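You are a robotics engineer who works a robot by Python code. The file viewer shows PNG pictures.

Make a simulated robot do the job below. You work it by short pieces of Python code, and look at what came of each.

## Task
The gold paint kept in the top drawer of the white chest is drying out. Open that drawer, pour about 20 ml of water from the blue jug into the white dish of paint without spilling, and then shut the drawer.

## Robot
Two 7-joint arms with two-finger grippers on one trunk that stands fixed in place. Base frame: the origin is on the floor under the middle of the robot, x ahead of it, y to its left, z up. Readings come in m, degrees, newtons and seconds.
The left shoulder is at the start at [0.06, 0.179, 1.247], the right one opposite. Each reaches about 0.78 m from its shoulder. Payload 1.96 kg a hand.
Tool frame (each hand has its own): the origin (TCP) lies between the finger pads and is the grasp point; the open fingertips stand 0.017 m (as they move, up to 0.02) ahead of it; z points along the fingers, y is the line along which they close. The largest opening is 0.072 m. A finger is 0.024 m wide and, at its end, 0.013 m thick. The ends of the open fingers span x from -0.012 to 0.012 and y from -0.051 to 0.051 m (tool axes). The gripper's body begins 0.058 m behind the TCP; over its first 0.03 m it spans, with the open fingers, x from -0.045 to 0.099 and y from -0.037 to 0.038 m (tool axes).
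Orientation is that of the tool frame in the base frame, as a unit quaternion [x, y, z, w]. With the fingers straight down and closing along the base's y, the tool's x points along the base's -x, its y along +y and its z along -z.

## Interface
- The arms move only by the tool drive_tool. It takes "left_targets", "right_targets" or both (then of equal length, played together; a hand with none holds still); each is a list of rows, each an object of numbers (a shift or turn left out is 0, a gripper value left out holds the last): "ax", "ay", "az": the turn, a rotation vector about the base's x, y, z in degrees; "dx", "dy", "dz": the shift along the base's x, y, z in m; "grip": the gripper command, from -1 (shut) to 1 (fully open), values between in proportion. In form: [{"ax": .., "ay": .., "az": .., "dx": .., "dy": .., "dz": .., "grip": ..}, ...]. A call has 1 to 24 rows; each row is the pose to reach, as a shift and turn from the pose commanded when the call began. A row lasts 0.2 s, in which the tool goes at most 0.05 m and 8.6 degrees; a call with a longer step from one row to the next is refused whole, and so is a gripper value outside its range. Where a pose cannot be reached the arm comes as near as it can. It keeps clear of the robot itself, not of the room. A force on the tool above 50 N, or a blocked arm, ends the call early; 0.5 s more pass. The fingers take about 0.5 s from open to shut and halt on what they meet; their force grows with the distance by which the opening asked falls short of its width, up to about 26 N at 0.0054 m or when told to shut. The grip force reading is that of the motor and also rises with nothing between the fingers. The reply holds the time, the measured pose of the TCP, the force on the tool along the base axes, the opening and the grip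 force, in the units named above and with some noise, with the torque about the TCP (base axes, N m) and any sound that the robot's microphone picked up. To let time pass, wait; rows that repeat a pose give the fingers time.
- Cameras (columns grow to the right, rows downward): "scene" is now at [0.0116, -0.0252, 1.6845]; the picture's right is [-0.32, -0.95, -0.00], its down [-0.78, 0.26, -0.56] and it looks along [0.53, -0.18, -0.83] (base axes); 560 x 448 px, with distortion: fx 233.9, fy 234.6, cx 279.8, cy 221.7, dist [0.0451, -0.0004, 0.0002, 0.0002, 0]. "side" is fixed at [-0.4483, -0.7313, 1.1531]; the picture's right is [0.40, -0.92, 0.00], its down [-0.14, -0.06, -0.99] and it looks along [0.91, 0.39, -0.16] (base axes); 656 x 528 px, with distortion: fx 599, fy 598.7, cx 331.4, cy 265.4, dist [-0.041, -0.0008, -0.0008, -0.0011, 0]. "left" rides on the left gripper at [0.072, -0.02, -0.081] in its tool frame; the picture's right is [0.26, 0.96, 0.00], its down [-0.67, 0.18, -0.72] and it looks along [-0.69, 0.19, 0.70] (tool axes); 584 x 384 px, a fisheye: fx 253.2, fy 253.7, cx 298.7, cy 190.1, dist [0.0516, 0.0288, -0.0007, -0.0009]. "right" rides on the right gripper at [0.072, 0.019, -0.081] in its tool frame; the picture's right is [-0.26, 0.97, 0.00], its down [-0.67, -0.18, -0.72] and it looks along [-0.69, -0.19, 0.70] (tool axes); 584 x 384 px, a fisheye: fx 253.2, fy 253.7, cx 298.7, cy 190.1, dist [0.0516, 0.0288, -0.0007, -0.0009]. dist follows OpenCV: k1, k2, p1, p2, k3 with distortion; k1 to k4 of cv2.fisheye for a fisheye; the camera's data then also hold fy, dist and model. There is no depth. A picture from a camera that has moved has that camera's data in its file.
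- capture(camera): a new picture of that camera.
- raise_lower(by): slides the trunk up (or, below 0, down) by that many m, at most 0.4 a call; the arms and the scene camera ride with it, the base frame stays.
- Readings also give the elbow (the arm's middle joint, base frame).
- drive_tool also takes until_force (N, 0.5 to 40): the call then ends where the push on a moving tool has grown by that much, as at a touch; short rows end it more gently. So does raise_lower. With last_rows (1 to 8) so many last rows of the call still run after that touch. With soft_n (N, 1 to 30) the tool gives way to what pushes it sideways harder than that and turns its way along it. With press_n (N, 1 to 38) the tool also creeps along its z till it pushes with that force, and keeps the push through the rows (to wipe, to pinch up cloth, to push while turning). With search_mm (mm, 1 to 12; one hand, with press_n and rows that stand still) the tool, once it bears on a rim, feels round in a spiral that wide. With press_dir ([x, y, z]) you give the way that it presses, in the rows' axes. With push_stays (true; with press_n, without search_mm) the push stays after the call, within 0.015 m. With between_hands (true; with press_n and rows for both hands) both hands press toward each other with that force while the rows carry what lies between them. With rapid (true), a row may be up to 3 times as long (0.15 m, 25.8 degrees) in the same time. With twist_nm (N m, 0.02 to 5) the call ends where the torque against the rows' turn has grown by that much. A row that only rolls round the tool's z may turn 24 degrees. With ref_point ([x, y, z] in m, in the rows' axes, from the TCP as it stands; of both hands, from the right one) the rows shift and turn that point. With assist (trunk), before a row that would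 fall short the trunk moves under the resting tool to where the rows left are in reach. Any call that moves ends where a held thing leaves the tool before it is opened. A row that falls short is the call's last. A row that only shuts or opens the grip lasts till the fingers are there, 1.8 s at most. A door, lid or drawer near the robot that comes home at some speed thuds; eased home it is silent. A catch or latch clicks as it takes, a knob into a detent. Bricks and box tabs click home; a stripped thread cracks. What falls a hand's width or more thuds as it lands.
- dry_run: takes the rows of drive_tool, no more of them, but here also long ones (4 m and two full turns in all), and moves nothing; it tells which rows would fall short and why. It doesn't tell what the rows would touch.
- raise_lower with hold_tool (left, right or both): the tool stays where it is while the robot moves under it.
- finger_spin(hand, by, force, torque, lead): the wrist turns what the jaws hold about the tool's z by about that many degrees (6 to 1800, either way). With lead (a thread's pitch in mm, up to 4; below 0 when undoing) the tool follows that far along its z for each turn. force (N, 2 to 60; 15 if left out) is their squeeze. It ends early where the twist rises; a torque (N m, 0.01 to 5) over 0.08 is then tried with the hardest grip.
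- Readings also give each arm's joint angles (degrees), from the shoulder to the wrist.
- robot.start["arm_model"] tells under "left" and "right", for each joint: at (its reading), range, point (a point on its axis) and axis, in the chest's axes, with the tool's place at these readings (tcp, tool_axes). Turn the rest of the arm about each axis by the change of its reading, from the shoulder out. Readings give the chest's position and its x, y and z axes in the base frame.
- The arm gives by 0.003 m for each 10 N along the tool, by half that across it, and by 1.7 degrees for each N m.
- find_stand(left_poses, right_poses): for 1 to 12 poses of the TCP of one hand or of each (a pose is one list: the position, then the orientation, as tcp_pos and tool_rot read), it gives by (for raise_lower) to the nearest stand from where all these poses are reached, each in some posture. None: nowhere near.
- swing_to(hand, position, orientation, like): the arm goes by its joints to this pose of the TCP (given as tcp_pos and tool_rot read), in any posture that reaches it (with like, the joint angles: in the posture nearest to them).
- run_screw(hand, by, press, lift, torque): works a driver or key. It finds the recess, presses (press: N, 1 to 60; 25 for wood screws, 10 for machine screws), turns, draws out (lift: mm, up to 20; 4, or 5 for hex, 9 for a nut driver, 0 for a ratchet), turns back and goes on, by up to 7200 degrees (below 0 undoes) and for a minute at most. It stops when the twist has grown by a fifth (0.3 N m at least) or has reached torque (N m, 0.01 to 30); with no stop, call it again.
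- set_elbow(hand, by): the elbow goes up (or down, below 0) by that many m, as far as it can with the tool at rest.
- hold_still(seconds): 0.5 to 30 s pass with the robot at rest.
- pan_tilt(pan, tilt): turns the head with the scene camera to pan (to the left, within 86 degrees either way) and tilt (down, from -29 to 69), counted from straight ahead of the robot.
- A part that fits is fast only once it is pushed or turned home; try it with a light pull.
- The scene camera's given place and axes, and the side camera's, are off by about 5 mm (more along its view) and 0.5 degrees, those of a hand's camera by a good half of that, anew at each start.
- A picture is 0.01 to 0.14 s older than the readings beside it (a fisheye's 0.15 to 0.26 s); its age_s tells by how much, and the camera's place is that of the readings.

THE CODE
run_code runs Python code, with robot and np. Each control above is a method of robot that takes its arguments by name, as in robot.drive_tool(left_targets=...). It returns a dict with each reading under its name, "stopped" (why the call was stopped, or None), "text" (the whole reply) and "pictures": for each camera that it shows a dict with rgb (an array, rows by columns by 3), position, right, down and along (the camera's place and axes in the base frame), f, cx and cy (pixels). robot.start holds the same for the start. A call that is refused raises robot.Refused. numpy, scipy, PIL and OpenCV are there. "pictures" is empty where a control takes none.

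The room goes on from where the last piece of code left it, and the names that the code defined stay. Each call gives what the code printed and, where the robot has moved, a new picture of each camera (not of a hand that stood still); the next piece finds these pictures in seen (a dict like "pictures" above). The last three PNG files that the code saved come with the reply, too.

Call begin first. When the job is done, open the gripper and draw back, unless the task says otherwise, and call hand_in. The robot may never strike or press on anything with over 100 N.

Request:
begin()

```text
The code runs in /workdir/runs/start0.
time: 0.0
left_tcp_pos: [0.4017, -0.0241, 1.1186]
left_tool_rot: [0.001, 1.0, 0.002, -0.001]
left_ft_force: [0.4, 0.1, 0.3]
left_torque: [0.01, -0.01, -0.01]
left_width: 0.0721
left_finger_force: 0.1
left_joint angles: [-28.3, 22.3, 2.6, 108.0, -1.3, 49.7, 31.6]
left_elbow: [0.1761, 0.1131, 1.4819]
right_tcp_pos: [0.3175, -0.4087, 1.1624]
right_tool_rot: [0.0, 1.0, 0.0, -0.001]
right_ft_force: [0.0, -0.2, 0.9]
right_torque: [-0.01, -0.05, -0.02]
right_width: 0.0721
right_finger_force: 0.1
right_joint angles: [43.3, 7.8, 1.5, 118.6, -0.3, 53.5, -41.6]
right_elbow: [0.1124, -0.225, 1.5102]
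trunk travel left (down, up): [-0.792, 0.198]
chest position: [0.0021, -0.0011, 1.2457]
chest axes: [[1.0, 0.0002, -0.0013], [-0.0002, 1.0, 0.0011], [0.0013, -0.0011, 1.0]]
head pan, tilt: [-18.6, 55.8]
at 0 s; pictures: scene, right, left, side
```

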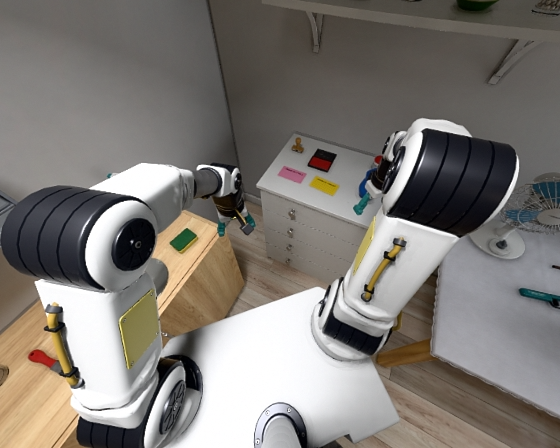

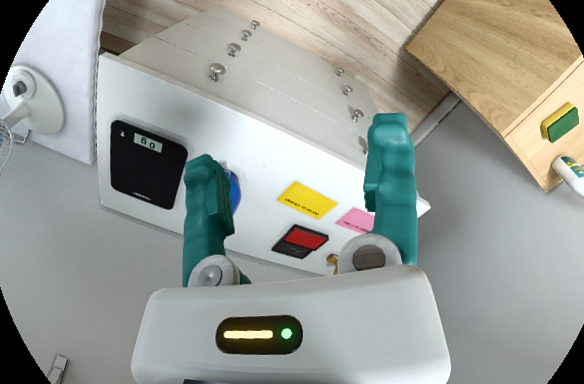

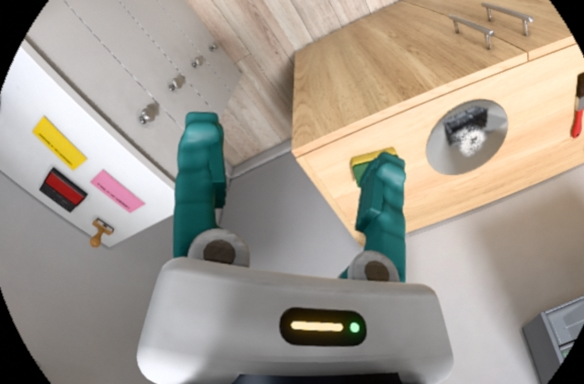

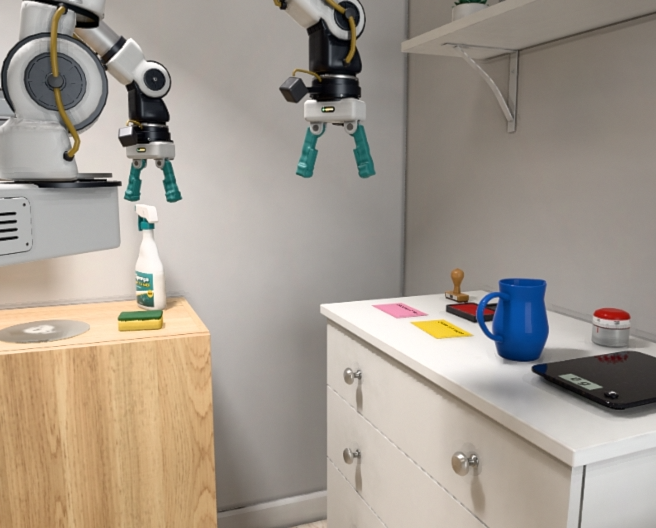

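```python
import numpy as np, cv2, json
from PIL import Image
s=robot.start
print(s.keys())
for k,v in s['pictures'].items():
    print(k,{a:(b if a!='rgb' else b.shape) for a,b in v.items()})
print(json.dumps(s['arm_model'],default=lambda o:o.tolist()))
def save(name,rgb,box=None,sc=2):
    im=Image.fromarray(np.asarray(rgb).astype(np.uint8))
    if box: im=im.crop(box)
    im=im.resize((int(im.width*sc),int(im.height*sc)),Image.LANCZOS)
    im.save(name)
P0=s['pictures']
save('a.png',P0['side']['rgb'],sc=2)
save('b.png',P0['right']['rgb'],sc=2.5)
save('c.png',P0['scene']['rgb'],sc=2.5)
```

```text
dict_keys(['stopped', 'text', 'time', 'left_tcp_pos', 'left_tool_rot', 'left_ft_force', 'left_torque', 'left_width', 'left_finger_force', 'left_joint angles', 'left_elbow', 'right_tcp_pos', 'right_tool_rot', 'right_ft_force', 'right_torque', 'right_width', 'right_finger_force', 'right_joint angles', 'right_elbow', 'trunk travel left (down, up)', 'chest position', 'chest axes', 'head pan, tilt', 'pictures', 'arm_model'])
scene {'position': array([ 0.0116, -0.0252,  1.6845]), 'right': array([-3.188e-01, -9.478e-01, -6.000e-04]), 'down': array([-0.7845,  0.2642, -0.5611]), 'along': array([ 0.5319, -0.1784, -0.8278]), 'f': 233.9, 'cx': 279.8, 'cy': 221.7, 'fy': 234.6, 'dist': array([ 0.0451, -0.0004,  0.0002,  0.0002,  0.    ]), 'model': 'radial', 'age_s': 0.128, 'rgb': (448, 560, 3)}
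right {'position': array([ 0.246 , -0.3897,  1.2442]), 'right': array([ 2.611e-01,  9.653e-01, -3.000e-04]), 'down': array([ 0.6753, -0.1825,  0.7146]), 'along': array([ 0.6897, -0.1868, -0.6996]), 'f': 253.2, 'cx': 298.7, 'cy': 190.1, 'fy': 253.7, 'dist': array([ 0.0516,  0.0288, -0.0007, -0.0009]), 'model': 'fisheye', 'age_s': 0.236, 'rgb': (384, 584, 3)}
left {'position': array([ 0.3308, -0.043 ,  1.1988]), 'right': array([-2.624e-01,  9.650e-01,  5.000e-04]), 'down': array([0.6748, 0.1832, 0.7148]), 'along': array([ 0.6896,  0.188 , -0.6993]), 'f': 253.2, 'cx': 298.7, 'cy': 190.1, 'fy': 253.7, 'dist': array([ 0.0516,  0.0288, -0.0007, -0.0009]), 'model': 'fisheye', 'age_s': 0.219, 'rgb': (384, 584, 3)}
side {'position': array([-0.4483, -0.7313,  1.1531]), 'right': array([ 0.3999, -0.9166,  0.    ]), 'down': array([-0.1438, -0.0627, -0.9876]), 'along': array([ 0.9052,  0.3949, -0.1569]), 'f': 599.0, 'cx': 331.4, 'cy': 265.4, 'fy': 598.7, 'dist': array([-0.041 , -0.0008, -0.0008, -0.0011,  0.    ]), 'model': 'radial', 'age_s': 0.112, 'rgb': (528, 656, 3)}
{"left": {"at": [-28.3, 22.35, 2.64, 108.01, -1.33, 49.66, 31.62], "range": [[-129.0, 129.0], [-18.0, 155.0], [-147.0, 147.0], [2.0, 147.0], [-164.0, 164.0], [-115.0, 55.0], [-172.0, 172.0]], "point": [[0.0585, 0.1798, -0.0997], [0.0584, 0.1799, 0.0003], [0.0854, 0.1654, 0.0752], [0.1758, 0.115, 0.237], [0.2604, 0.0639, 0.1987], [0.3988, -0.0213, 0.0612], [0.3989, -0.0214, -0.0088]], "axis": [[-0.0013, 0.0011, 1.0], [0.4741, 0.8805, -0.0004], [-0.3336, 0.1792, -0.9255], [0.5112, 0.8593, -0.0178], [-0.6502, 0.4002, 0.6459], [0.5241, 0.8517, -0.0002], [-0.0016, 0.0012, 1.0]], "slides": [false, false, false, false, false, false, false], "tcp": [0.3991, -0.0215, -0.1268], "tool_axes": [[-1.0, -0.0003, -0.0016], [-0.0003,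 1.0, -0.0012], [0.0016, -0.0012, -1.0]]}, "right": {"at": [43.25, 7.82, 1.53, 118.64, -0.3, 53.52, -41.58], "range": [[-129.0, 129.0], [-18.0, 155.0], [-147.0, 147.0], [2.0, 147.0], [-164.0, 164.0], [-115.0, 55.0], [-172.0, 172.0]], "point": [[0.0585, -0.1773, -0.0993], [0.0584, -0.1772, 0.0007], [0.0663, -0.1846, 0.0809], [0.1104, -0.2248, 0.2635], [0.1859, -0.2921, 0.2319], [0.3142, -0.4059, 0.1057], [0.3143, -0.406, 0.0357]], "axis": [[0.0013, -0.0011, -1.0], [0.6852, 0.7283, 0.0001], [0.0978, -0.0921, 0.9909], [0.6657, 0.7462, 0.0037], [0.6024, -0.5345, -0.5928], [0.6634, 0.7483, -0.0005], [0.0012, -0.0018, -1.0]], "slides": [false, false, false, false, false, false, false], "tcp": [0.3144, -0.4062, -0.0823], "tool_axes": [[-1.0, -0.0003, -0.0012], [-0.0003, 1.0, -0.0018], [0.0012, -0.0018, -1.0]]}}
at 0 s; pictures: a.png, b.png, c.png
```

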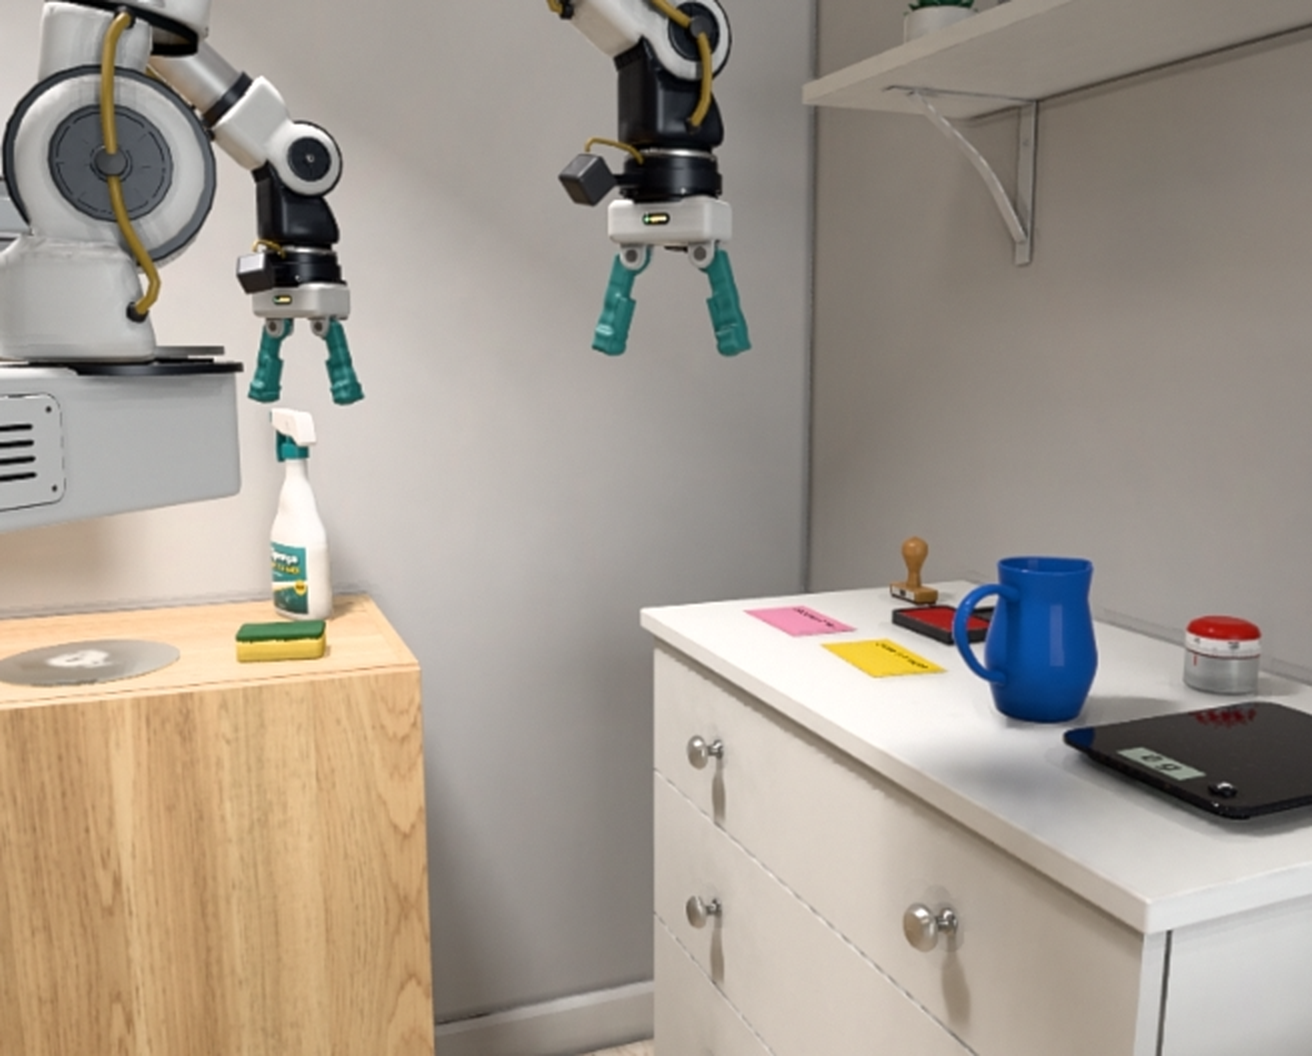

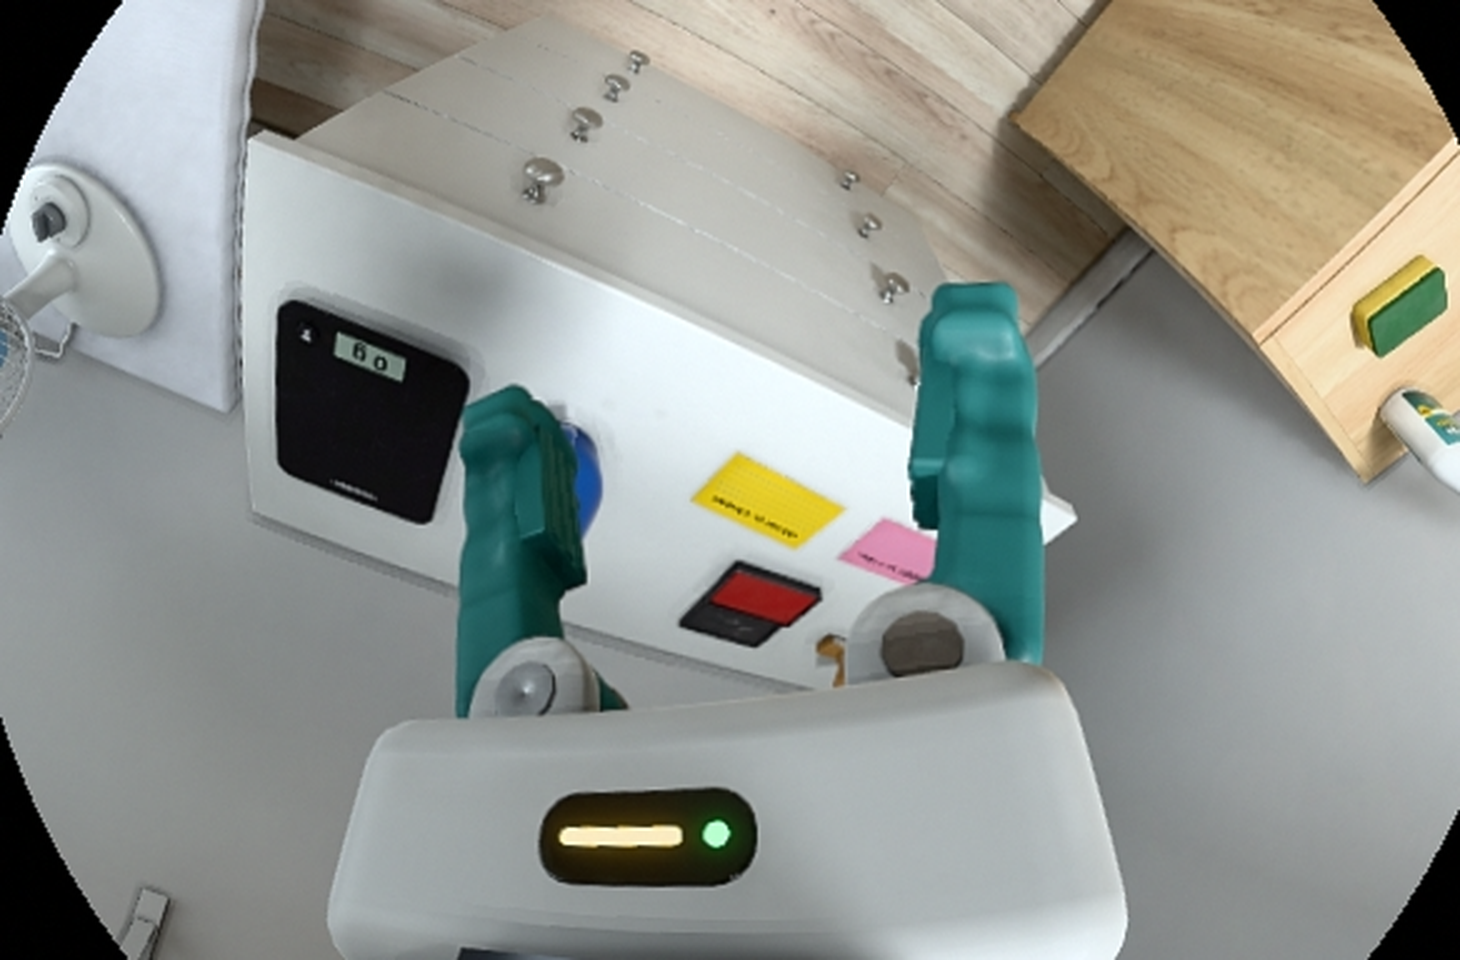

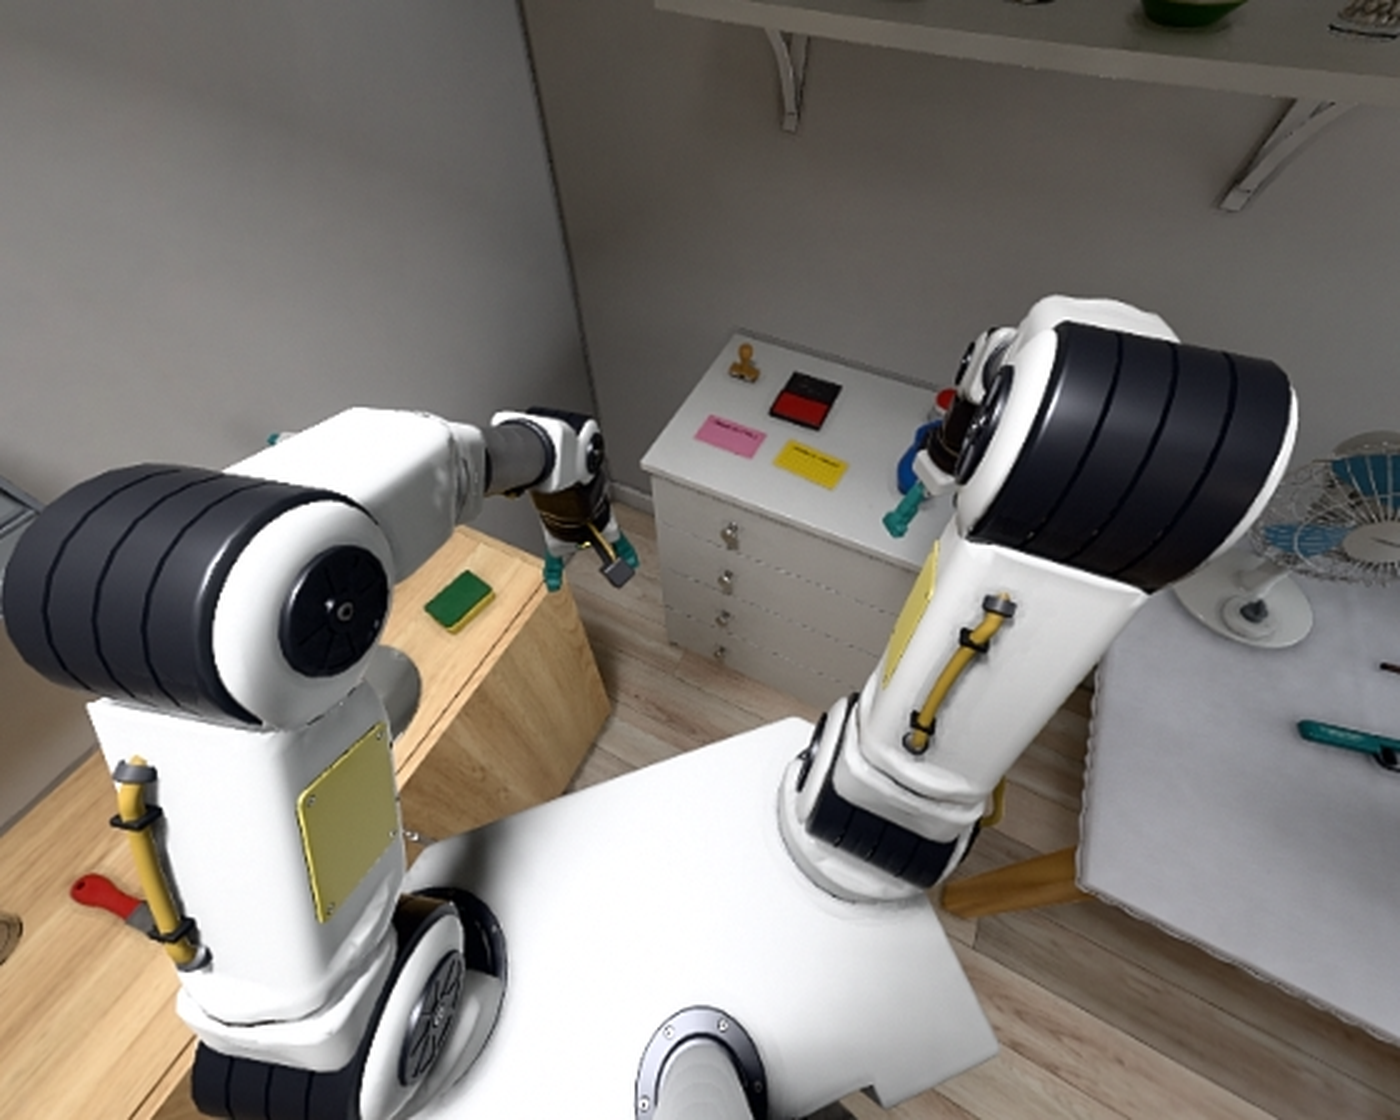

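```python
from scipy.spatial.transform import Rotation as Rot
np.set_printoptions(precision=4,suppress=True,linewidth=150)
def Kof(c): return np.array([[c['f'],0,c['cx']],[0,c.get('fy',c['f']),c['cy']],[0,0,1.]])
def Rof(c): return np.array([c['right'],c['down'],c['along']]).T
def ray(c,uv):
    p=np.array(uv,float).reshape(1,1,2)
    if c['model']=='fisheye': n=cv2.fisheye.undistortPoints(p,Kof(c),np.array(c['dist'],float))
    else: n=cv2.undistortPoints(p,Kof(c),np.array(c['dist'],float))
    d=Rof(c)@np.array([n[0,0,0],n[0,0,1],1.]); return np.array(c['position'],float),d/np.linalg.norm(d)
def proj(c,X):
    X=np.atleast_2d(np.array(X,float)); q=(X-c['position'])@Rof(c)
    if c['model']=='fisheye':
        r=np.hypot(q[:,0],q[:,1]); th=np.arctan2(r,q[:,2]); k=c['dist']
        td=th*(1+k[0]*th**2+k[1]*th**4+k[2]*th**6+k[3]*th**8); r=np.maximum(r,1e-9)
        return np.c_[c['f']*td*q[:,0]/r+c['cx'],c['fy']*td*q[:,1]/r+c['cy']]
    return cv2.projectPoints(q.reshape(-1,1,3),np.zeros(3),np.zeros(3),Kof(c),np.array(c['dist'],float))[0].reshape(-1,2)
def tri(*obs):
    A=np.zeros((3,3));b=np.zeros(3);rs=[]
    for c,uv in obs:
        o,d=ray(c,uv);M=np.eye(3)-np.outer(d,d);A+=M;b+=M@o;rs.append((o,M))
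    X=np.linalg.solve(A,b); return X,np.array([np.linalg.norm(M@(X-o)) for o,M in rs])
def onz(c,uv,z):
    o,d=ray(c,uv); return o+d*(z-o[2])/d[2]
S,Rr,L,Sc=P0['side'],P0['right'],P0['left'],P0['scene']
print('FL corner',tri((S,(320.5,304.5)),(Rr,(430.5,207)),(Sc,(256.5,185.5))))
print('FR corner',tri((S,(574,452)),(Rr,(100,55))))
print('knob R',tri((S,(460,463)),(Rr,(217,69))))
print('knob L',tri((S,(349,375.5)),(L,(145,118)),(Sc,(291.5,213))))
print('knob L2',tri((S,(348,455)),(L,(176,85)),(Sc,(290,231)),(Rr,(358,114))))
print('yellow',tri((S,(442,329)),(Rr,(307.5,200)),(Sc,(324.5,186)),(L,(60,143))))
print('pink',tri((S,(400,310.5)),(Sc,(292,175)),(L,(118,191))))
for nm,uv in [('jug bottom front',(520,361)),('timer',(611,346)),('scale corner',(532,370)),('scale c2',(620,408))]:
    print(nm,onz(S,uv,0.86))
```

```text
FL corner (array([ 0.7901, -0.1695,  0.8437]), array([0.0057, 0.0083, 0.003 ]))
FR corner (array([ 0.2274, -0.7347,  0.8466]), array([0.0038, 0.0038]))
knob R (array([ 0.3564, -0.5866,  0.7426]), array([0.0055, 0.0055]))
knob L (array([ 0.6448, -0.2997,  0.7436]), array([0.0076, 0.0064, 0.0019]))
knob L2 (array([ 0.648 , -0.3021,  0.5635]), array([0.0101, 0.0018, 0.0052, 0.0095]))
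yellow (array([ 0.6779, -0.4785,  0.8446]), array([0.0034, 0.0066, 0.0023, 0.0033]))
pink (array([ 0.7954, -0.3537,  0.846 ]), array([0.0011, 0.0016, 0.0024]))
jug bottom front [ 0.4884 -0.6437  0.86  ]
timer [ 0.6319 -0.7781  0.86  ]
scale corner [ 0.4509 -0.6652  0.86  ]
scale c2 [ 0.3414 -0.7819  0.86  ]
at 0 s; pictures: none, as the robot has not moved
```

```python
state=dict(robot.start)
def upd(r):
    for k,v in r.items():
        if k not in('pictures',): state[k]=v
    return r
def pose(h): return np.array(state[h+'_tcp_pos'],float),Rot.from_quat(state[h+'_tool_rot'])
def brief(r,h):
    print('t',r.get('time'),'stop',r.get('stopped'),'p',np.array(r[h+'_tcp_pos']),'q',np.array(r[h+'_tool_rot']),'F',np.array(r[h+'_ft_force']),'T',np.array(r[h+'_torque']),'w',r[h+'_width'],'gf',r[h+'_finger_force'],'\n  j',np.array(r[h+'_joint angles']),'el',np.array(r[h+'_elbow']))
    for l in r['text'].split('\n'):
        if 'sound' in l.lower() or 'short' in l.lower() or 'heard' in l.lower(): print('  !!',l)
def row(d=(0,0,0),a=(0,0,0),g=None):
    r=dict(dx=float(d[0]),dy=float(d[1]),dz=float(d[2]),ax=float(a[0]),ay=float(a[1]),az=float(a[2]))
    if g is not None: r['grip']=float(g)
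    return r
def drive(h,rows,**kw): return upd(robot.drive_tool(**{h+'_targets':rows},**kw))
def ease(n):
    t=np.arange(1,n+1)/n; return 0.5*t+0.5*(0.5-0.5*np.cos(np.pi*t))
def rel(h,d=(0,0,0),a=(0,0,0),step=0.03,astep=6,g=None,pr=True,**kw):
    d=np.array(d,float);a=np.array(a,float)
    n=int(max(1,np.ceil(max(np.linalg.norm(d)/step,np.linalg.norm(a)/astep)*1.29)))
    k=int(np.ceil(n/24)); m=int(np.ceil(n/k))
    for i in range(k):
        r=drive(h,[row(d*t/k,a*t/k,g) for t in ease(m)],**kw)
        if r['stopped']: break
    if pr: brief(r,h)
    return r
def goto(h,p=None,R=None,**kw):
    p0,R0=pose(h)
    d=np.zeros(3) if p is None else np.array(p)-p0
    a=np.zeros(3) if R is None else (R*R0.inv()).as_rotvec(degrees=True)
    return rel(h,d,a,**kw)
def dry(h,poses):
    p0,R0=pose(h)
    rows=[row(np.array(p)-p0,(R*R0.inv()).as_rotvec(degrees=True)) for p,R in poses]
    r=robot.dry_run(**{h+'_targets':rows}); print(r['text']); return r
def Rtool(z,y):
    z=np.array(z,float);z/=np.linalg.norm(z);y=np.array(y,float);y=y-z*(y@z);y/=np.linalg.norm(y)
    return Rot.from_matrix(np.array([np.cross(y,z),y,z]).T)
def Ryp(yaw,pitch,roll=0):
    # fingers toward yaw, pitched down by pitch; roll 0: camera below/behind, as at the start
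    a,b=np.radians([yaw,pitch]); z=[np.cos(a)*np.cos(b),np.sin(a)*np.cos(b),-np.sin(b)]
    return Rtool(z,[-np.sin(a),np.cos(a),0])*Rot.from_euler('z',roll,degrees=True)
print(Ryp(0,90).as_quat())
dry('right',[([0.40,-0.50,1.15],Ryp(-45,90))])
r=goto('right',[0.40,-0.50,1.15],Ryp(-45,90))
print(r['text'])
```

```text
[0. 1. 0. 0.]
right hand would fall short: row 1 (row 1: joint 6 at its end (1 is at the shoulder); short by 0.072 m and 27.0 degrees; another posture of the arm reaches the last pose; with assist the robot looks for a place from which the rows are in reach)
t 2.2 stop None p [ 0.348  -0.4433  1.1569] q [ 0.157  0.988 -0.001  0.002] F [ 0.5  0.3 -0.5] T [ 0.   -0.01  0.02] w 0.0721 gf 0.0 
  j [ 41.7  16.7  -0.9 107.9   0.3  55.  -24.8] el [ 0.1442 -0.2522  1.4968]
  !! right hand out of reach, approached as far as the arm can: row 5 (row 5: joint 6 at its end (1 is at the shoulder); short by 0.014 m and 5.0 degrees)
time: 2.2
left_tcp_pos: [0.4021, -0.0239, 1.1188]
left_tool_rot: [0.001, 1.0, 0.002, -0.001]
left_ft_force: [0.3, 0.5, -0.2]
left_torque: [0.04, 0.01, -0.01]
left_width: 0.0721
left_finger_force: 0.1
left_joint angles: [-28.3, 22.4, 2.6, 107.9, -1.3, 49.8, 31.6]
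left_elbow: [0.1761, 0.1131, 1.4819]
right_tcp_pos: [0.348, -0.4433, 1.1569]
right_tool_rot: [0.157, 0.988, -0.001, 0.002]
right_ft_force: [0.5, 0.3, -0.5]
right_torque: [0.0, -0.01, 0.02]
right_width: 0.0721
right_finger_force: 0.0
right_joint angles: [41.7, 16.7, -0.9, 107.9, 0.3, 55.0, -24.8]
right_elbow: [0.1442, -0.2522, 1.4968]
right hand out of reach, approached as far as the arm can: row 5 (row 5: joint 6 at its end (1 is at the shoulder); short by 0.014 m and 5.0 degrees)
right joints allow a turn about the tool's z of: [200.0, -150.0]
trunk travel left (down, up): [-0.792, 0.198]
chest position: [0.0022, -0.0012, 1.2457]
chest axes: [[1.0, 0.0, -0.0014], [0.0, 1.0, 0.0012], [0.0014, -0.0012, 1.0]]
head pan, tilt: [-18.6, 55.8]
at 2 s; pictures: scene, right, side
```

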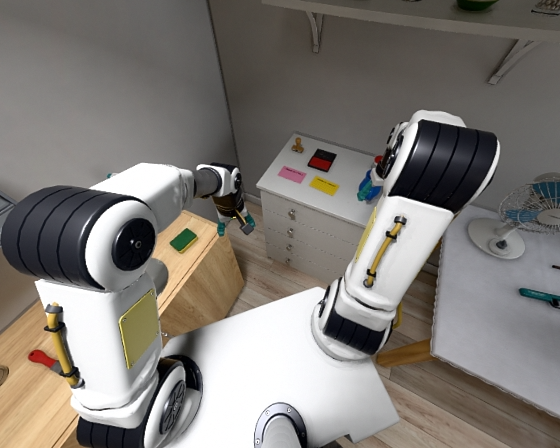

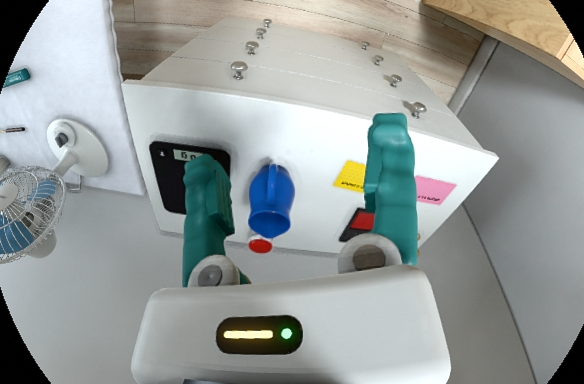

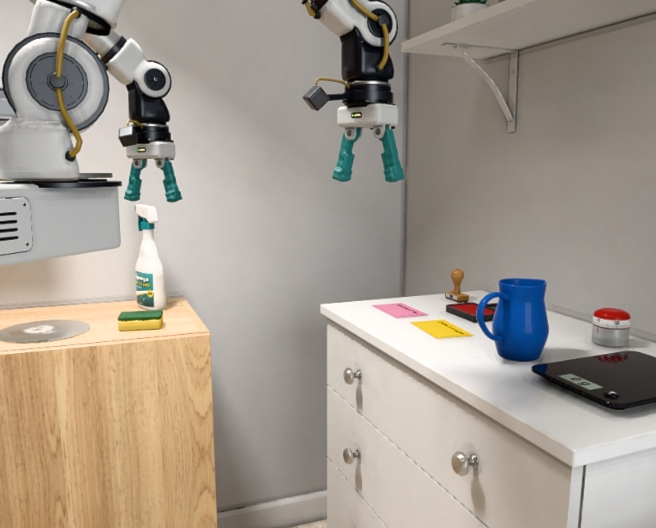

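```python
P1=dict(seen)
def grid(name,rgb,box,sc=6,st=10):
    from PIL import ImageDraw
    im=Image.fromarray(np.asarray(rgb).astype(np.uint8)).crop(box)
    im=im.resize((int(im.width*sc),int(im.height*sc)),Image.BICUBIC); d=ImageDraw.Draw(im)
    for x in range((box[0]//st+1)*st,box[2],st):
        X=(x-box[0]+.5)*sc; d.line([(X,0),(X,8)],fill=(255,0,0)); d.text((X+2,8),str(x),fill=(255,0,0))
        for y in range((box[1]//st+1)*st,box[3],st):
            Y=(y-box[1]+.5)*sc; d.ellipse([X-1,Y-1,X+1,Y+1],fill=(255,0,0))
    for y in range((box[1]//st+1)*st,box[3],st):
        Y=(y-box[1]+.5)*sc; d.line([(0,Y),(8,Y)],fill=(255,0,0)); d.text((10,Y-5),str(y),fill=(255,0,0))
    im.save(name)
grid('a.png',P1['side']['rgb'],(460,260,656,420),6)
grid('b.png',P1['right']['rgb'],(200,140,340,270),8)
AM=robot.start['arm_model']
def fk(h,q,chest=None,full=False):
    m=AM[h]; T=np.eye(4); pts=[]
    for i in range(7):
        ax=np.array(m['axis'][i]);ax=ax/np.linalg.norm(ax);p=np.array(m['point'][i])
        pts.append(T[:3,:3]@p+T[:3,3])
        Rm=Rot.from_rotvec(ax*np.radians(q[i]-m['at'][i])).as_matrix()
        Ti=np.eye(4);Ti[:3,:3]=Rm;Ti[:3,3]=p-Rm@p; T=T@Ti
    c=np.array(state['chest position']) if chest is None else np.array(chest)
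    p=T[:3,:3]@np.array(m['tcp'])+T[:3,3]+c; Rm=T[:3,:3]@np.array(m['tool_axes']).T
    if full: return p,Rm,np.array(pts)+c
    return p,Rm
from scipy.optimize import least_squares
def ik(h,p,R,q0,cz=None,wreg=0.0003,marg=3):
    ch=np.array(state['chest position'],float)
    if cz is not None: ch[2]=cz
    rg=np.array(AM[h]['range']);lo=rg[:,0]+marg;hi=rg[:,1]-marg;Rt=R.as_matrix();q0=np.clip(np.array(q0,float),lo+.1,hi-.1)
    def f(q):
        pp,Rm=fk(h,q,ch); return np.r_[(pp-p)*10,Rot.from_matrix(Rm@Rt.T).as_rotvec()*2,wreg*(q-q0)*0.1]
    s=least_squares(f,q0,bounds=(lo,hi),max_nfev=60)
    return s.x,np.linalg.norm(s.fun[:3])/10,np.degrees(np.linalg.norm(s.fun[3:6])/2)
print(fk('right',state['right_joint angles'],full=True),pose('right')[1].as_matrix())
print('wood corner',tri((S,(210,334)),(L,(294,152)),(Sc,(218,226))), tri((S,(186,298)),(Sc,(185,211))))
```

```text
(array([ 0.3477, -0.4415,  1.1583]), array([[-0.9514,  0.308 ,  0.0063],
       [ 0.308 ,  0.9514, -0.006 ],
       [-0.0079, -0.0038, -1.    ]]), array([[ 0.0607, -0.1785,  1.1464],
       [ 0.0606, -0.1784,  1.2464],
       [ 0.0778, -0.1937,  1.324 ],
       [ 0.1426, -0.2521,  1.4952],
       [ 0.2176, -0.3213,  1.4669],
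       [ 0.3465, -0.4404,  1.3463],
       [ 0.347 , -0.4408,  1.2763]])) [[-0.9507  0.31    0.0036]
 [ 0.31    0.9507 -0.0026]
 [-0.0043 -0.0013 -1.    ]]
wood corner (array([0.6451, 0.044 , 0.7863]), array([0.0016, 0.0162, 0.015 ])) (array([0.7397, 0.1774, 0.8417]), array([0.0031, 0.0031]))
at 2 s; pictures: a.png, b.png
```

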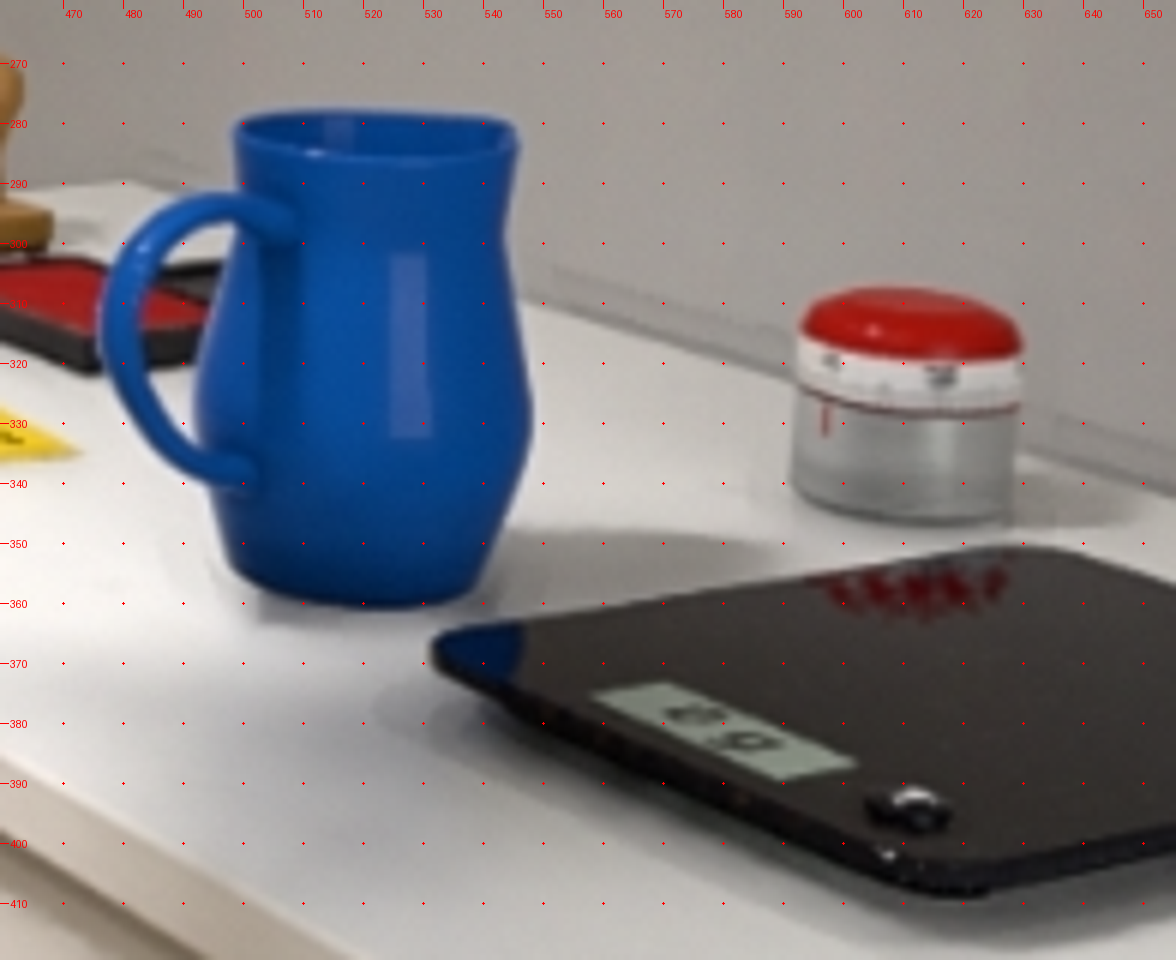

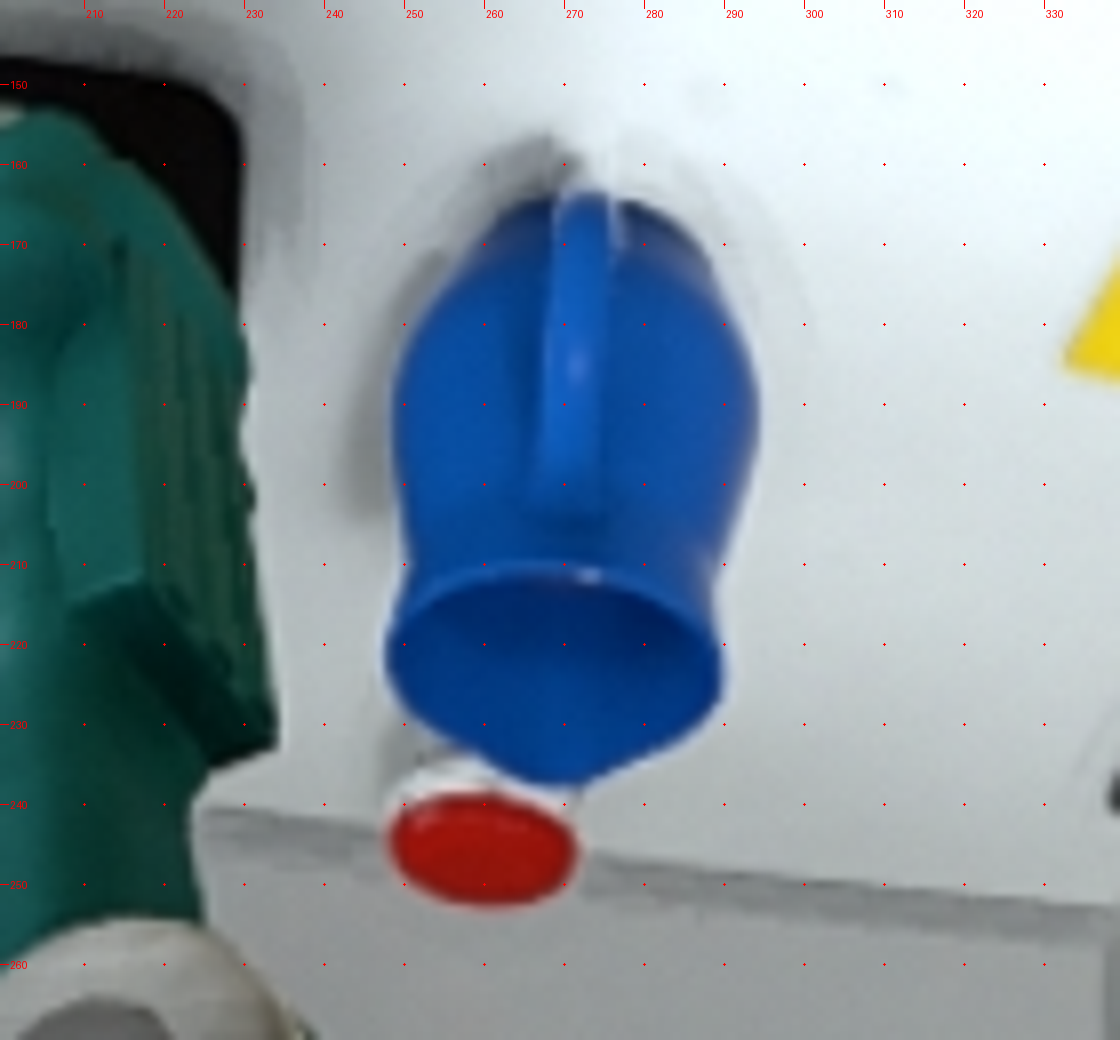

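```python
R1=P1['right']
def uw(X): X=np.array(X); return np.array([(X[0]+X[1])/2**.5,(X[0]-X[1])/2**.5,X[2]])
def xyz(u,w,z): return np.array([(u+w)/2**.5,(u-w)/2**.5,z])
for nm,o in [('wood front corner',[(S,(210,334)),(L,(294,152)),(Rr,(502,136))]),('wood back corner',[(S,(186,298)),(Rr,(547,193)),(Sc,(185,211))]),
  ('FL',[(S,(320.5,304.5)),(Rr,(430.5,207)),(R1,(497,154))]),('FR',[(S,(574,452)),(Rr,(100,55)),(R1,(123,82))]),
  ('knobR',[(S,(460,463)),(Rr,(217,69)),(R1,(239,66))]),('knobL',[(S,(349,375.5)),(L,(151,111)),(R1,(419,107))]),
  ('jug handle-side rim',[(S,(506,284.5)),(R1,(270,210.5))]),('spout',[(S,(541,280)),(R1,(269,237.5))]),('handle',[(S,(479.5,314)),(R1,(271.5,183))])]:
    X,e=tri(*o); print(nm,X,uw(X),e)
for h in ['left','right']:
  for cz in [1.245,1.145,1.045,0.945]:
    for pitch in [0,20,40]:
      for roll in [0,90,-90,180]:
        q=np.array(state[h+'_joint angles']);out=[]
        for pull in [0.06,0,0.15,0.3]:
            q,ep,ea=ik(h,xyz(0.244,0.668-pull,0.743),Ryp(-45,pitch,roll),q,cz); out.append((q.round(),ep,ea))
        if max(o[1] for o in out)<0.002 and max(o[2] for o in out)<0.5: print(h,cz,pitch,roll,out[1][0],out[3][0])
```

```text
wood front corner [0.6335 0.0299 0.791 ] [0.4691 0.4268 0.791 ] [0.0062 0.0028 0.0071]
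wood back corner [0.76   0.1786 0.8549] [0.6637 0.4112 0.8549] [0.0226 0.0427 0.022 ]
FL [ 0.7723 -0.1791  0.8509] [0.4195 0.6727 0.8509] [0.0069 0.0079 0.0042]
FR [ 0.2269 -0.7343  0.8464] [-0.3588  0.6797  0.8464] [0.0032 0.0043 0.0012]
knobR [ 0.3558 -0.5869  0.7431] [-0.1634  0.6666  0.7431] [0.0058 0.0053 0.0009]
knobL [ 0.6388 -0.2994  0.7363] [0.24   0.6634 0.7363] [0.0044 0.0058 0.0072]
jug handle-side rim [ 0.5271 -0.6135  0.974 ] [-0.0611  0.8065  0.974 ] [0.0022 0.0022]
spout [ 0.5872 -0.6627  0.9752] [-0.0534  0.8839  0.9752] [0.0026 0.0026]
handle [ 0.4985 -0.586   0.936 ] [-0.0619  0.7669  0.936 ] [0.0129 0.0129]
right 1.145 20 0 [  2. 105.   4.  41.  58. -50. -34.] [-21.  92.  19.  87.  66. -87.  -9.]
right 1.145 20 90 [  9. 106.  21.  41.  42. -55.  51.] [  -6.  100.   33.   87.   48. -100.   74.]
right 1.145 20 -90 [  -3.  105.   -4.   41.   67.  -47. -121.] [-29.  90.  12.  87.  75. -80. -96.]
right 1.145 20 180 [-11. 107. -24.  41. -93.  40. -29.] [-61.  92. -19.  87. -69.  52.  -8.]
right 1.145 40 0 [  0.  94.  -4.  49.  87. -30. -51.] [-26.  78.   9.  98.  77. -57.  -8.]
right 1.145 40 90 [ 14.  96.  22.  49.  63. -41.  34.] [ -2.  87.  32.  98.  58. -78.  73.]
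right 1.145 40 -90 [  -3.   94.  -11.   49.   94.  -27. -141.] [-34.  77.   2.  98.  83. -51. -97.]
right 1.145 40 180 [ -4.  95. -12.  49. -85.  26. -51.] [-35.  77.   1.  98. -96.  50.  -6.]
right 1.045 0 0 [  0.  93.   3.  58.  48. -71. -23.] [ -20.   86.   22.   95.   65. -110.   -9.]
right 1.045 0 90 [ 11.  95.  20.  58.  31. -77.  59.] [ -17.   87.   24.   95.   62. -112.   80.]
right 1.045 0 -90 [ -14.   95.  -19.   58.   69.  -61. -106.] [-42.  81.   1.  95.  87. -91. -94.]
right 1.045 0 180 [-26. 102. -41.  58. -88.  49. -14.] [-87.  99. -41.  95. -39.  52. -22.]
right 1.045 20 0 [ -0.  80.   0.  70.  59. -51. -28.] [-23.  70.  17. 107.  75. -84.  -8.]
right 1.045 20 90 [ 10.  81.  15.  70.  49. -59.  56.] [ -9.  76.  30. 107.  64. -97.  77.]
right 1.045 20 -90 [ -15.   82.  -21.   70.   75.  -39. -110.] [-45.  68.  -3. 107.  91. -67. -96.]
right 1.045 20 180 [ -11.   81.  -15.   70. -110.   43.  -22.] [-62.  71. -20. 107. -75.  52.  -8.]
right 1.045 40 0 [ -4.  73. -10.  71.  91. -26. -50.] [-32.  56.   3. 114.  87. -52. -13.]
right 1.045 40 90 [ 13.  74.  16.  71.  71. -40.  36.] [ -6.  63.  29. 114.  73. -71.  73.]
right 1.045 40 -90 [-25.  84. -45.  71. -17.   9.  -2.] [-82.  76. -46. 114. -13.  14.  29.]
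right 1.045 40 180 [ -1.  73.  -5.  71. -93.  29. -50.] [-31.  57.   4. 114. -93.  52. -13.]
right 0.945 0 0 [ -1.  72.   1.  79.  50. -71. -23.] [ -22.   64.   20.  112.   74. -106.  -10.]
right 0.945 0 90 [  1.  72.   4.  79.  48. -72.  66.] [ -20.   65.   23.  112.   72. -108.   79.]
right 0.945 0 -90 [ -29.   81.  -39.   79. -101.   47.   80.] [-88.  78. -43. 112. -54.  52.  70.]
right 0.945 0 180 [ -29.   81.  -39.   79. -101.   47.  -10.] [-88.  78. -43. 112. -54.  52. -20.]
right 0.945 20 0 [  0.  61.   1.  84.  62. -50. -33.] [-23.  49.  18. 119.  82. -82. -15.]
right 0.945 20 90 [  6.  62.   8.  84.  58. -53.  55.] [-16.  51.  25. 119.  79. -87.  74.]
right 0.945 20 -90 [  -5.   62.   -7.   84. -114.   45.   60.] [-67.  52. -26. 119. -74.  52.  73.]
right 0.945 20 180 [  -6.   62.   -7.   84. -114.   45.  -30.] [-67.  52. -26. 119. -74.  52. -17.]
right 0.945 40 0 [ -6.  57. -12.  81. 103. -25. -65.] [-37.  36.  -1. 123.  99. -49. -28.]
right 0.945 40 90 [ 13.  57.  15.  81.  84. -39.  26.] [ -8.  40.  29. 123.  87. -65.  63.]
right 0.945 40 -90 [  2.  56.   0.  81. -87.  31.  27.] [-31.  36.   5. 123. -83.  52.  63.]
right 0.945 40 180 [  1.  56.  -1.  81. -86.  31. -63.] [-31.  36.   5. 123. -83.  52. -27.]
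at 2 s; pictures: none, as the robot has not moved
```

```python
print('bottle',onz(S,(150,308),0.79),'sponge',onz(S,(140,330),0.79))
tl=([0.33,0.27,1.13],Ryp(45,85))
r=dry('left',[tl])
if 'fall short' not in r['text']:
    goto('left',*tl)
    r=upd(robot.raise_lower(by=-0.15)); brief(r,'right'); print(r['chest position'])
    dry('right',[(xyz(0.15,0.52,0.95),Ryp(-45,50)),(xyz(0.24,0.57,0.80),Ryp(-45,30)),(xyz(0.24,0.667,0.74),Ryp(-45,30)),(xyz(0.24,0.50,0.74),Ryp(-45,30)),(xyz(0.24,0.36,0.74),Ryp(-45,30))])
```

```text
bottle [0.7862 0.3363 0.79  ] sponge [0.5988 0.2068 0.79  ]
every row is in reach
t 6.1 stop None p [0.3294 0.2706 1.1299] q [-0.383  0.923  0.015  0.042] F [0.2 0.5 0.9] T [-0.01  0.02  0.05] w 0.0721 gf 0.0 
  j [ -3.4  -2.1 -21.  137.7  -4.5  39.7  31. ] el [0.0818 0.1914 1.5202]
t 8.5 stop None p [ 0.349  -0.4437  1.0082] q [ 0.157  0.988 -0.001  0.002] F [ 0.  -0.1  0.1] T [0.01 0.05 0.02] w 0.0721 gf 0.0 
  j [ 42.7  17.1   0.2 107.8  -0.1  54.8 -24.5] el [ 0.1412 -0.2561  1.3485]
[0.0002, -0.0005, 1.0988]
right hand would fall short: row 5 (row 5: joint 6, 7 at its end (1 is at the shoulder); short by 0.063 m and 0.0 degrees; another posture of the arm reaches the last pose; with assist the robot looks for a place from which the rows are in reach)
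at 8 s; pictures: scene, right, left, side
```

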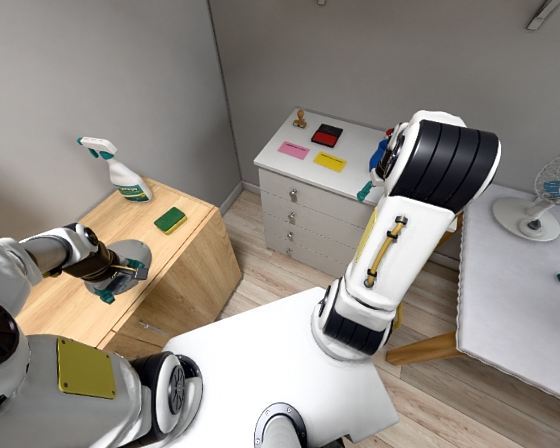

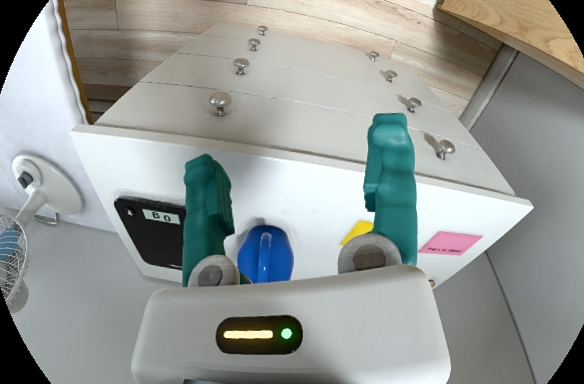

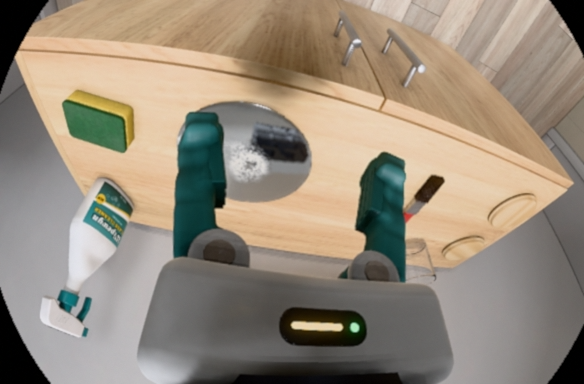

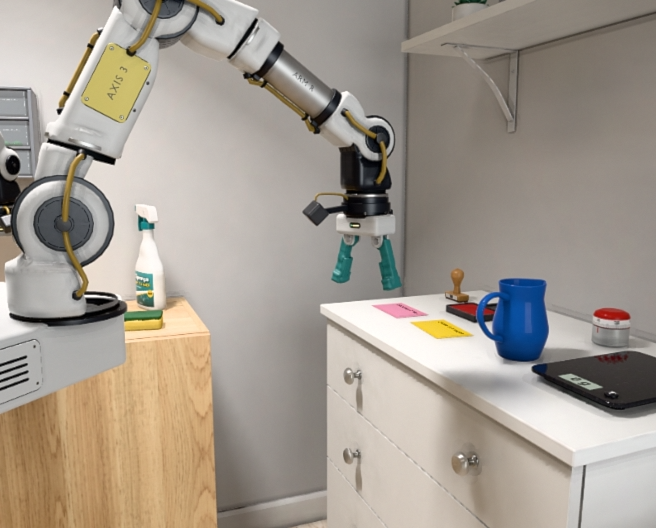

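```python
P2=dict(seen)
q0=np.array(state['right_joint angles'])
qt,ep,ea=ik('right',xyz(0.24,0.56,0.80),Ryp(-45,30),[0,70,0,80,70,-50,-30]); print(qt,ep,ea)
way=[]
for t in np.linspace(0,1,9)[1:]:
    p,Rm=fk('right',q0+(qt-q0)*t); print(uw(p),Rm[:,2]); way.append((p,Rot.from_matrix(Rm)))
dry('right',way+[(xyz(0.24,0.667,0.74),Ryp(-45,30)),(xyz(0.24,0.50,0.74),Ryp(-45,30)),(xyz(0.24,0.36,0.74),Ryp(-45,30))])
```

```text
[ -6.1724  66.1709   3.9801  94.5357  64.5447 -52.8269 -22.1379] 6.263609910430237e-08 2.2664160145793042e-05
[0.0014 0.5923 0.9782] [ 0.1916 -0.0203 -0.9813]
[0.0673 0.6166 0.9508] [ 0.3532 -0.0408 -0.9347]
[0.1261 0.6303 0.9251] [ 0.4829 -0.0796 -0.8721]
[0.1745 0.634  0.8994] [ 0.5774 -0.1439 -0.8037]
[0.2106 0.6283 0.8732] [ 0.6357 -0.2349 -0.7353]
[0.2334 0.6137 0.8467] [ 0.6586 -0.349  -0.6666]
[0.2428 0.5907 0.8216] [ 0.649  -0.4784 -0.5916]
[0.24 0.56 0.8 ] [ 0.6124 -0.6124 -0.5   ]
every row is in reach
at 8 s; pictures: scene, side
```

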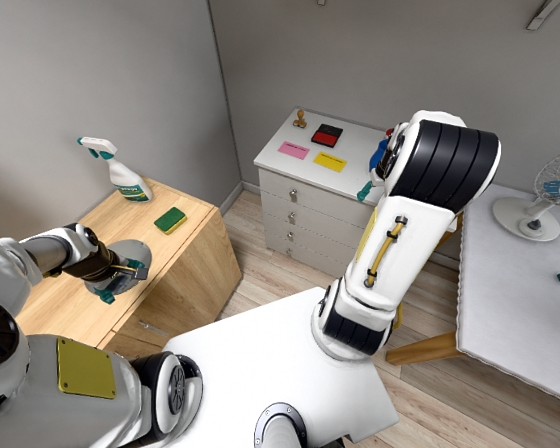

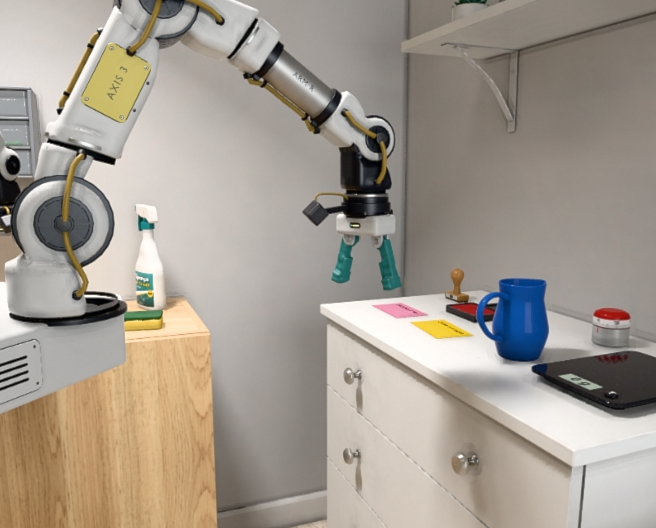

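```python
from scipy.spatial.transform import Slerp
def path(h,poses,step=0.025,astep=5,g=None,pr=True,check=True,**kw):
    if check:
        p0,R0=pose(h)
        r=robot.dry_run(**{h+'_targets':[row(np.array(p)-p0,(R*R0.inv()).as_rotvec(degrees=True)) for p,R in poses]})
        if 'every row is in reach' not in r['text']: print('NOT RUN',r['text']); return None
    p0,R0=pose(h); seq=[]; pp,RR=p0,R0
    for p,R in poses:
        p=np.array(p,float); a=(R*RR.inv()).as_rotvec()
        n=int(max(1,np.ceil(max(np.linalg.norm(p-pp)/step,np.degrees(np.linalg.norm(a))/astep))))
        seq+=[(pp+(p-pp)*t,Rot.from_rotvec(a*t)*RR) for t in np.arange(1,n+1)/n]; pp,RR=p,R
    k=int(np.ceil(len(seq)/24)); m=int(np.ceil(len(seq)/k))
    for i in range(0,len(seq),m):
        ch=seq[i:i+m]
        r=drive(h,[row(p-p0,(R*R0.inv()).as_rotvec(degrees=True),g) for p,R in ch],**kw)
        p0,R0=ch[-1]
        if r['stopped'] or 'out of reach' in r['text']: break
    if pr: brief(r,h); print('  uw',uw(r[h+'_tcp_pos']))
    return r
W=np.array([1,-1,0])/2**.5; U=np.array([1,1,0])/2**.5; Z=np.array([0,0,1.])
w2=[(p-W*s,R) for (p,R),s in zip(way,[.02,.04,.05,.06,.06,.05,.03,0])]
r=path('right',w2+[(xyz(0.24,0.57,0.78),Ryp(-45,30))])
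```

```text
t 14.1 stop None p [ 0.574  -0.2321  0.7794] q [ 0.329  0.8   -0.194  0.463] F [0.3 0.5 1.1] T [ 0.   -0.01  0.  ] w 0.0721 gf 0.2 
  j [-20.7  71.8 -13.8  90.4  73.1 -41.1 -15.3] el [ 0.3136 -0.0938  1.1506]
  uw [0.2418 0.57   0.7794]
at 14 s; pictures: scene, right, side
```

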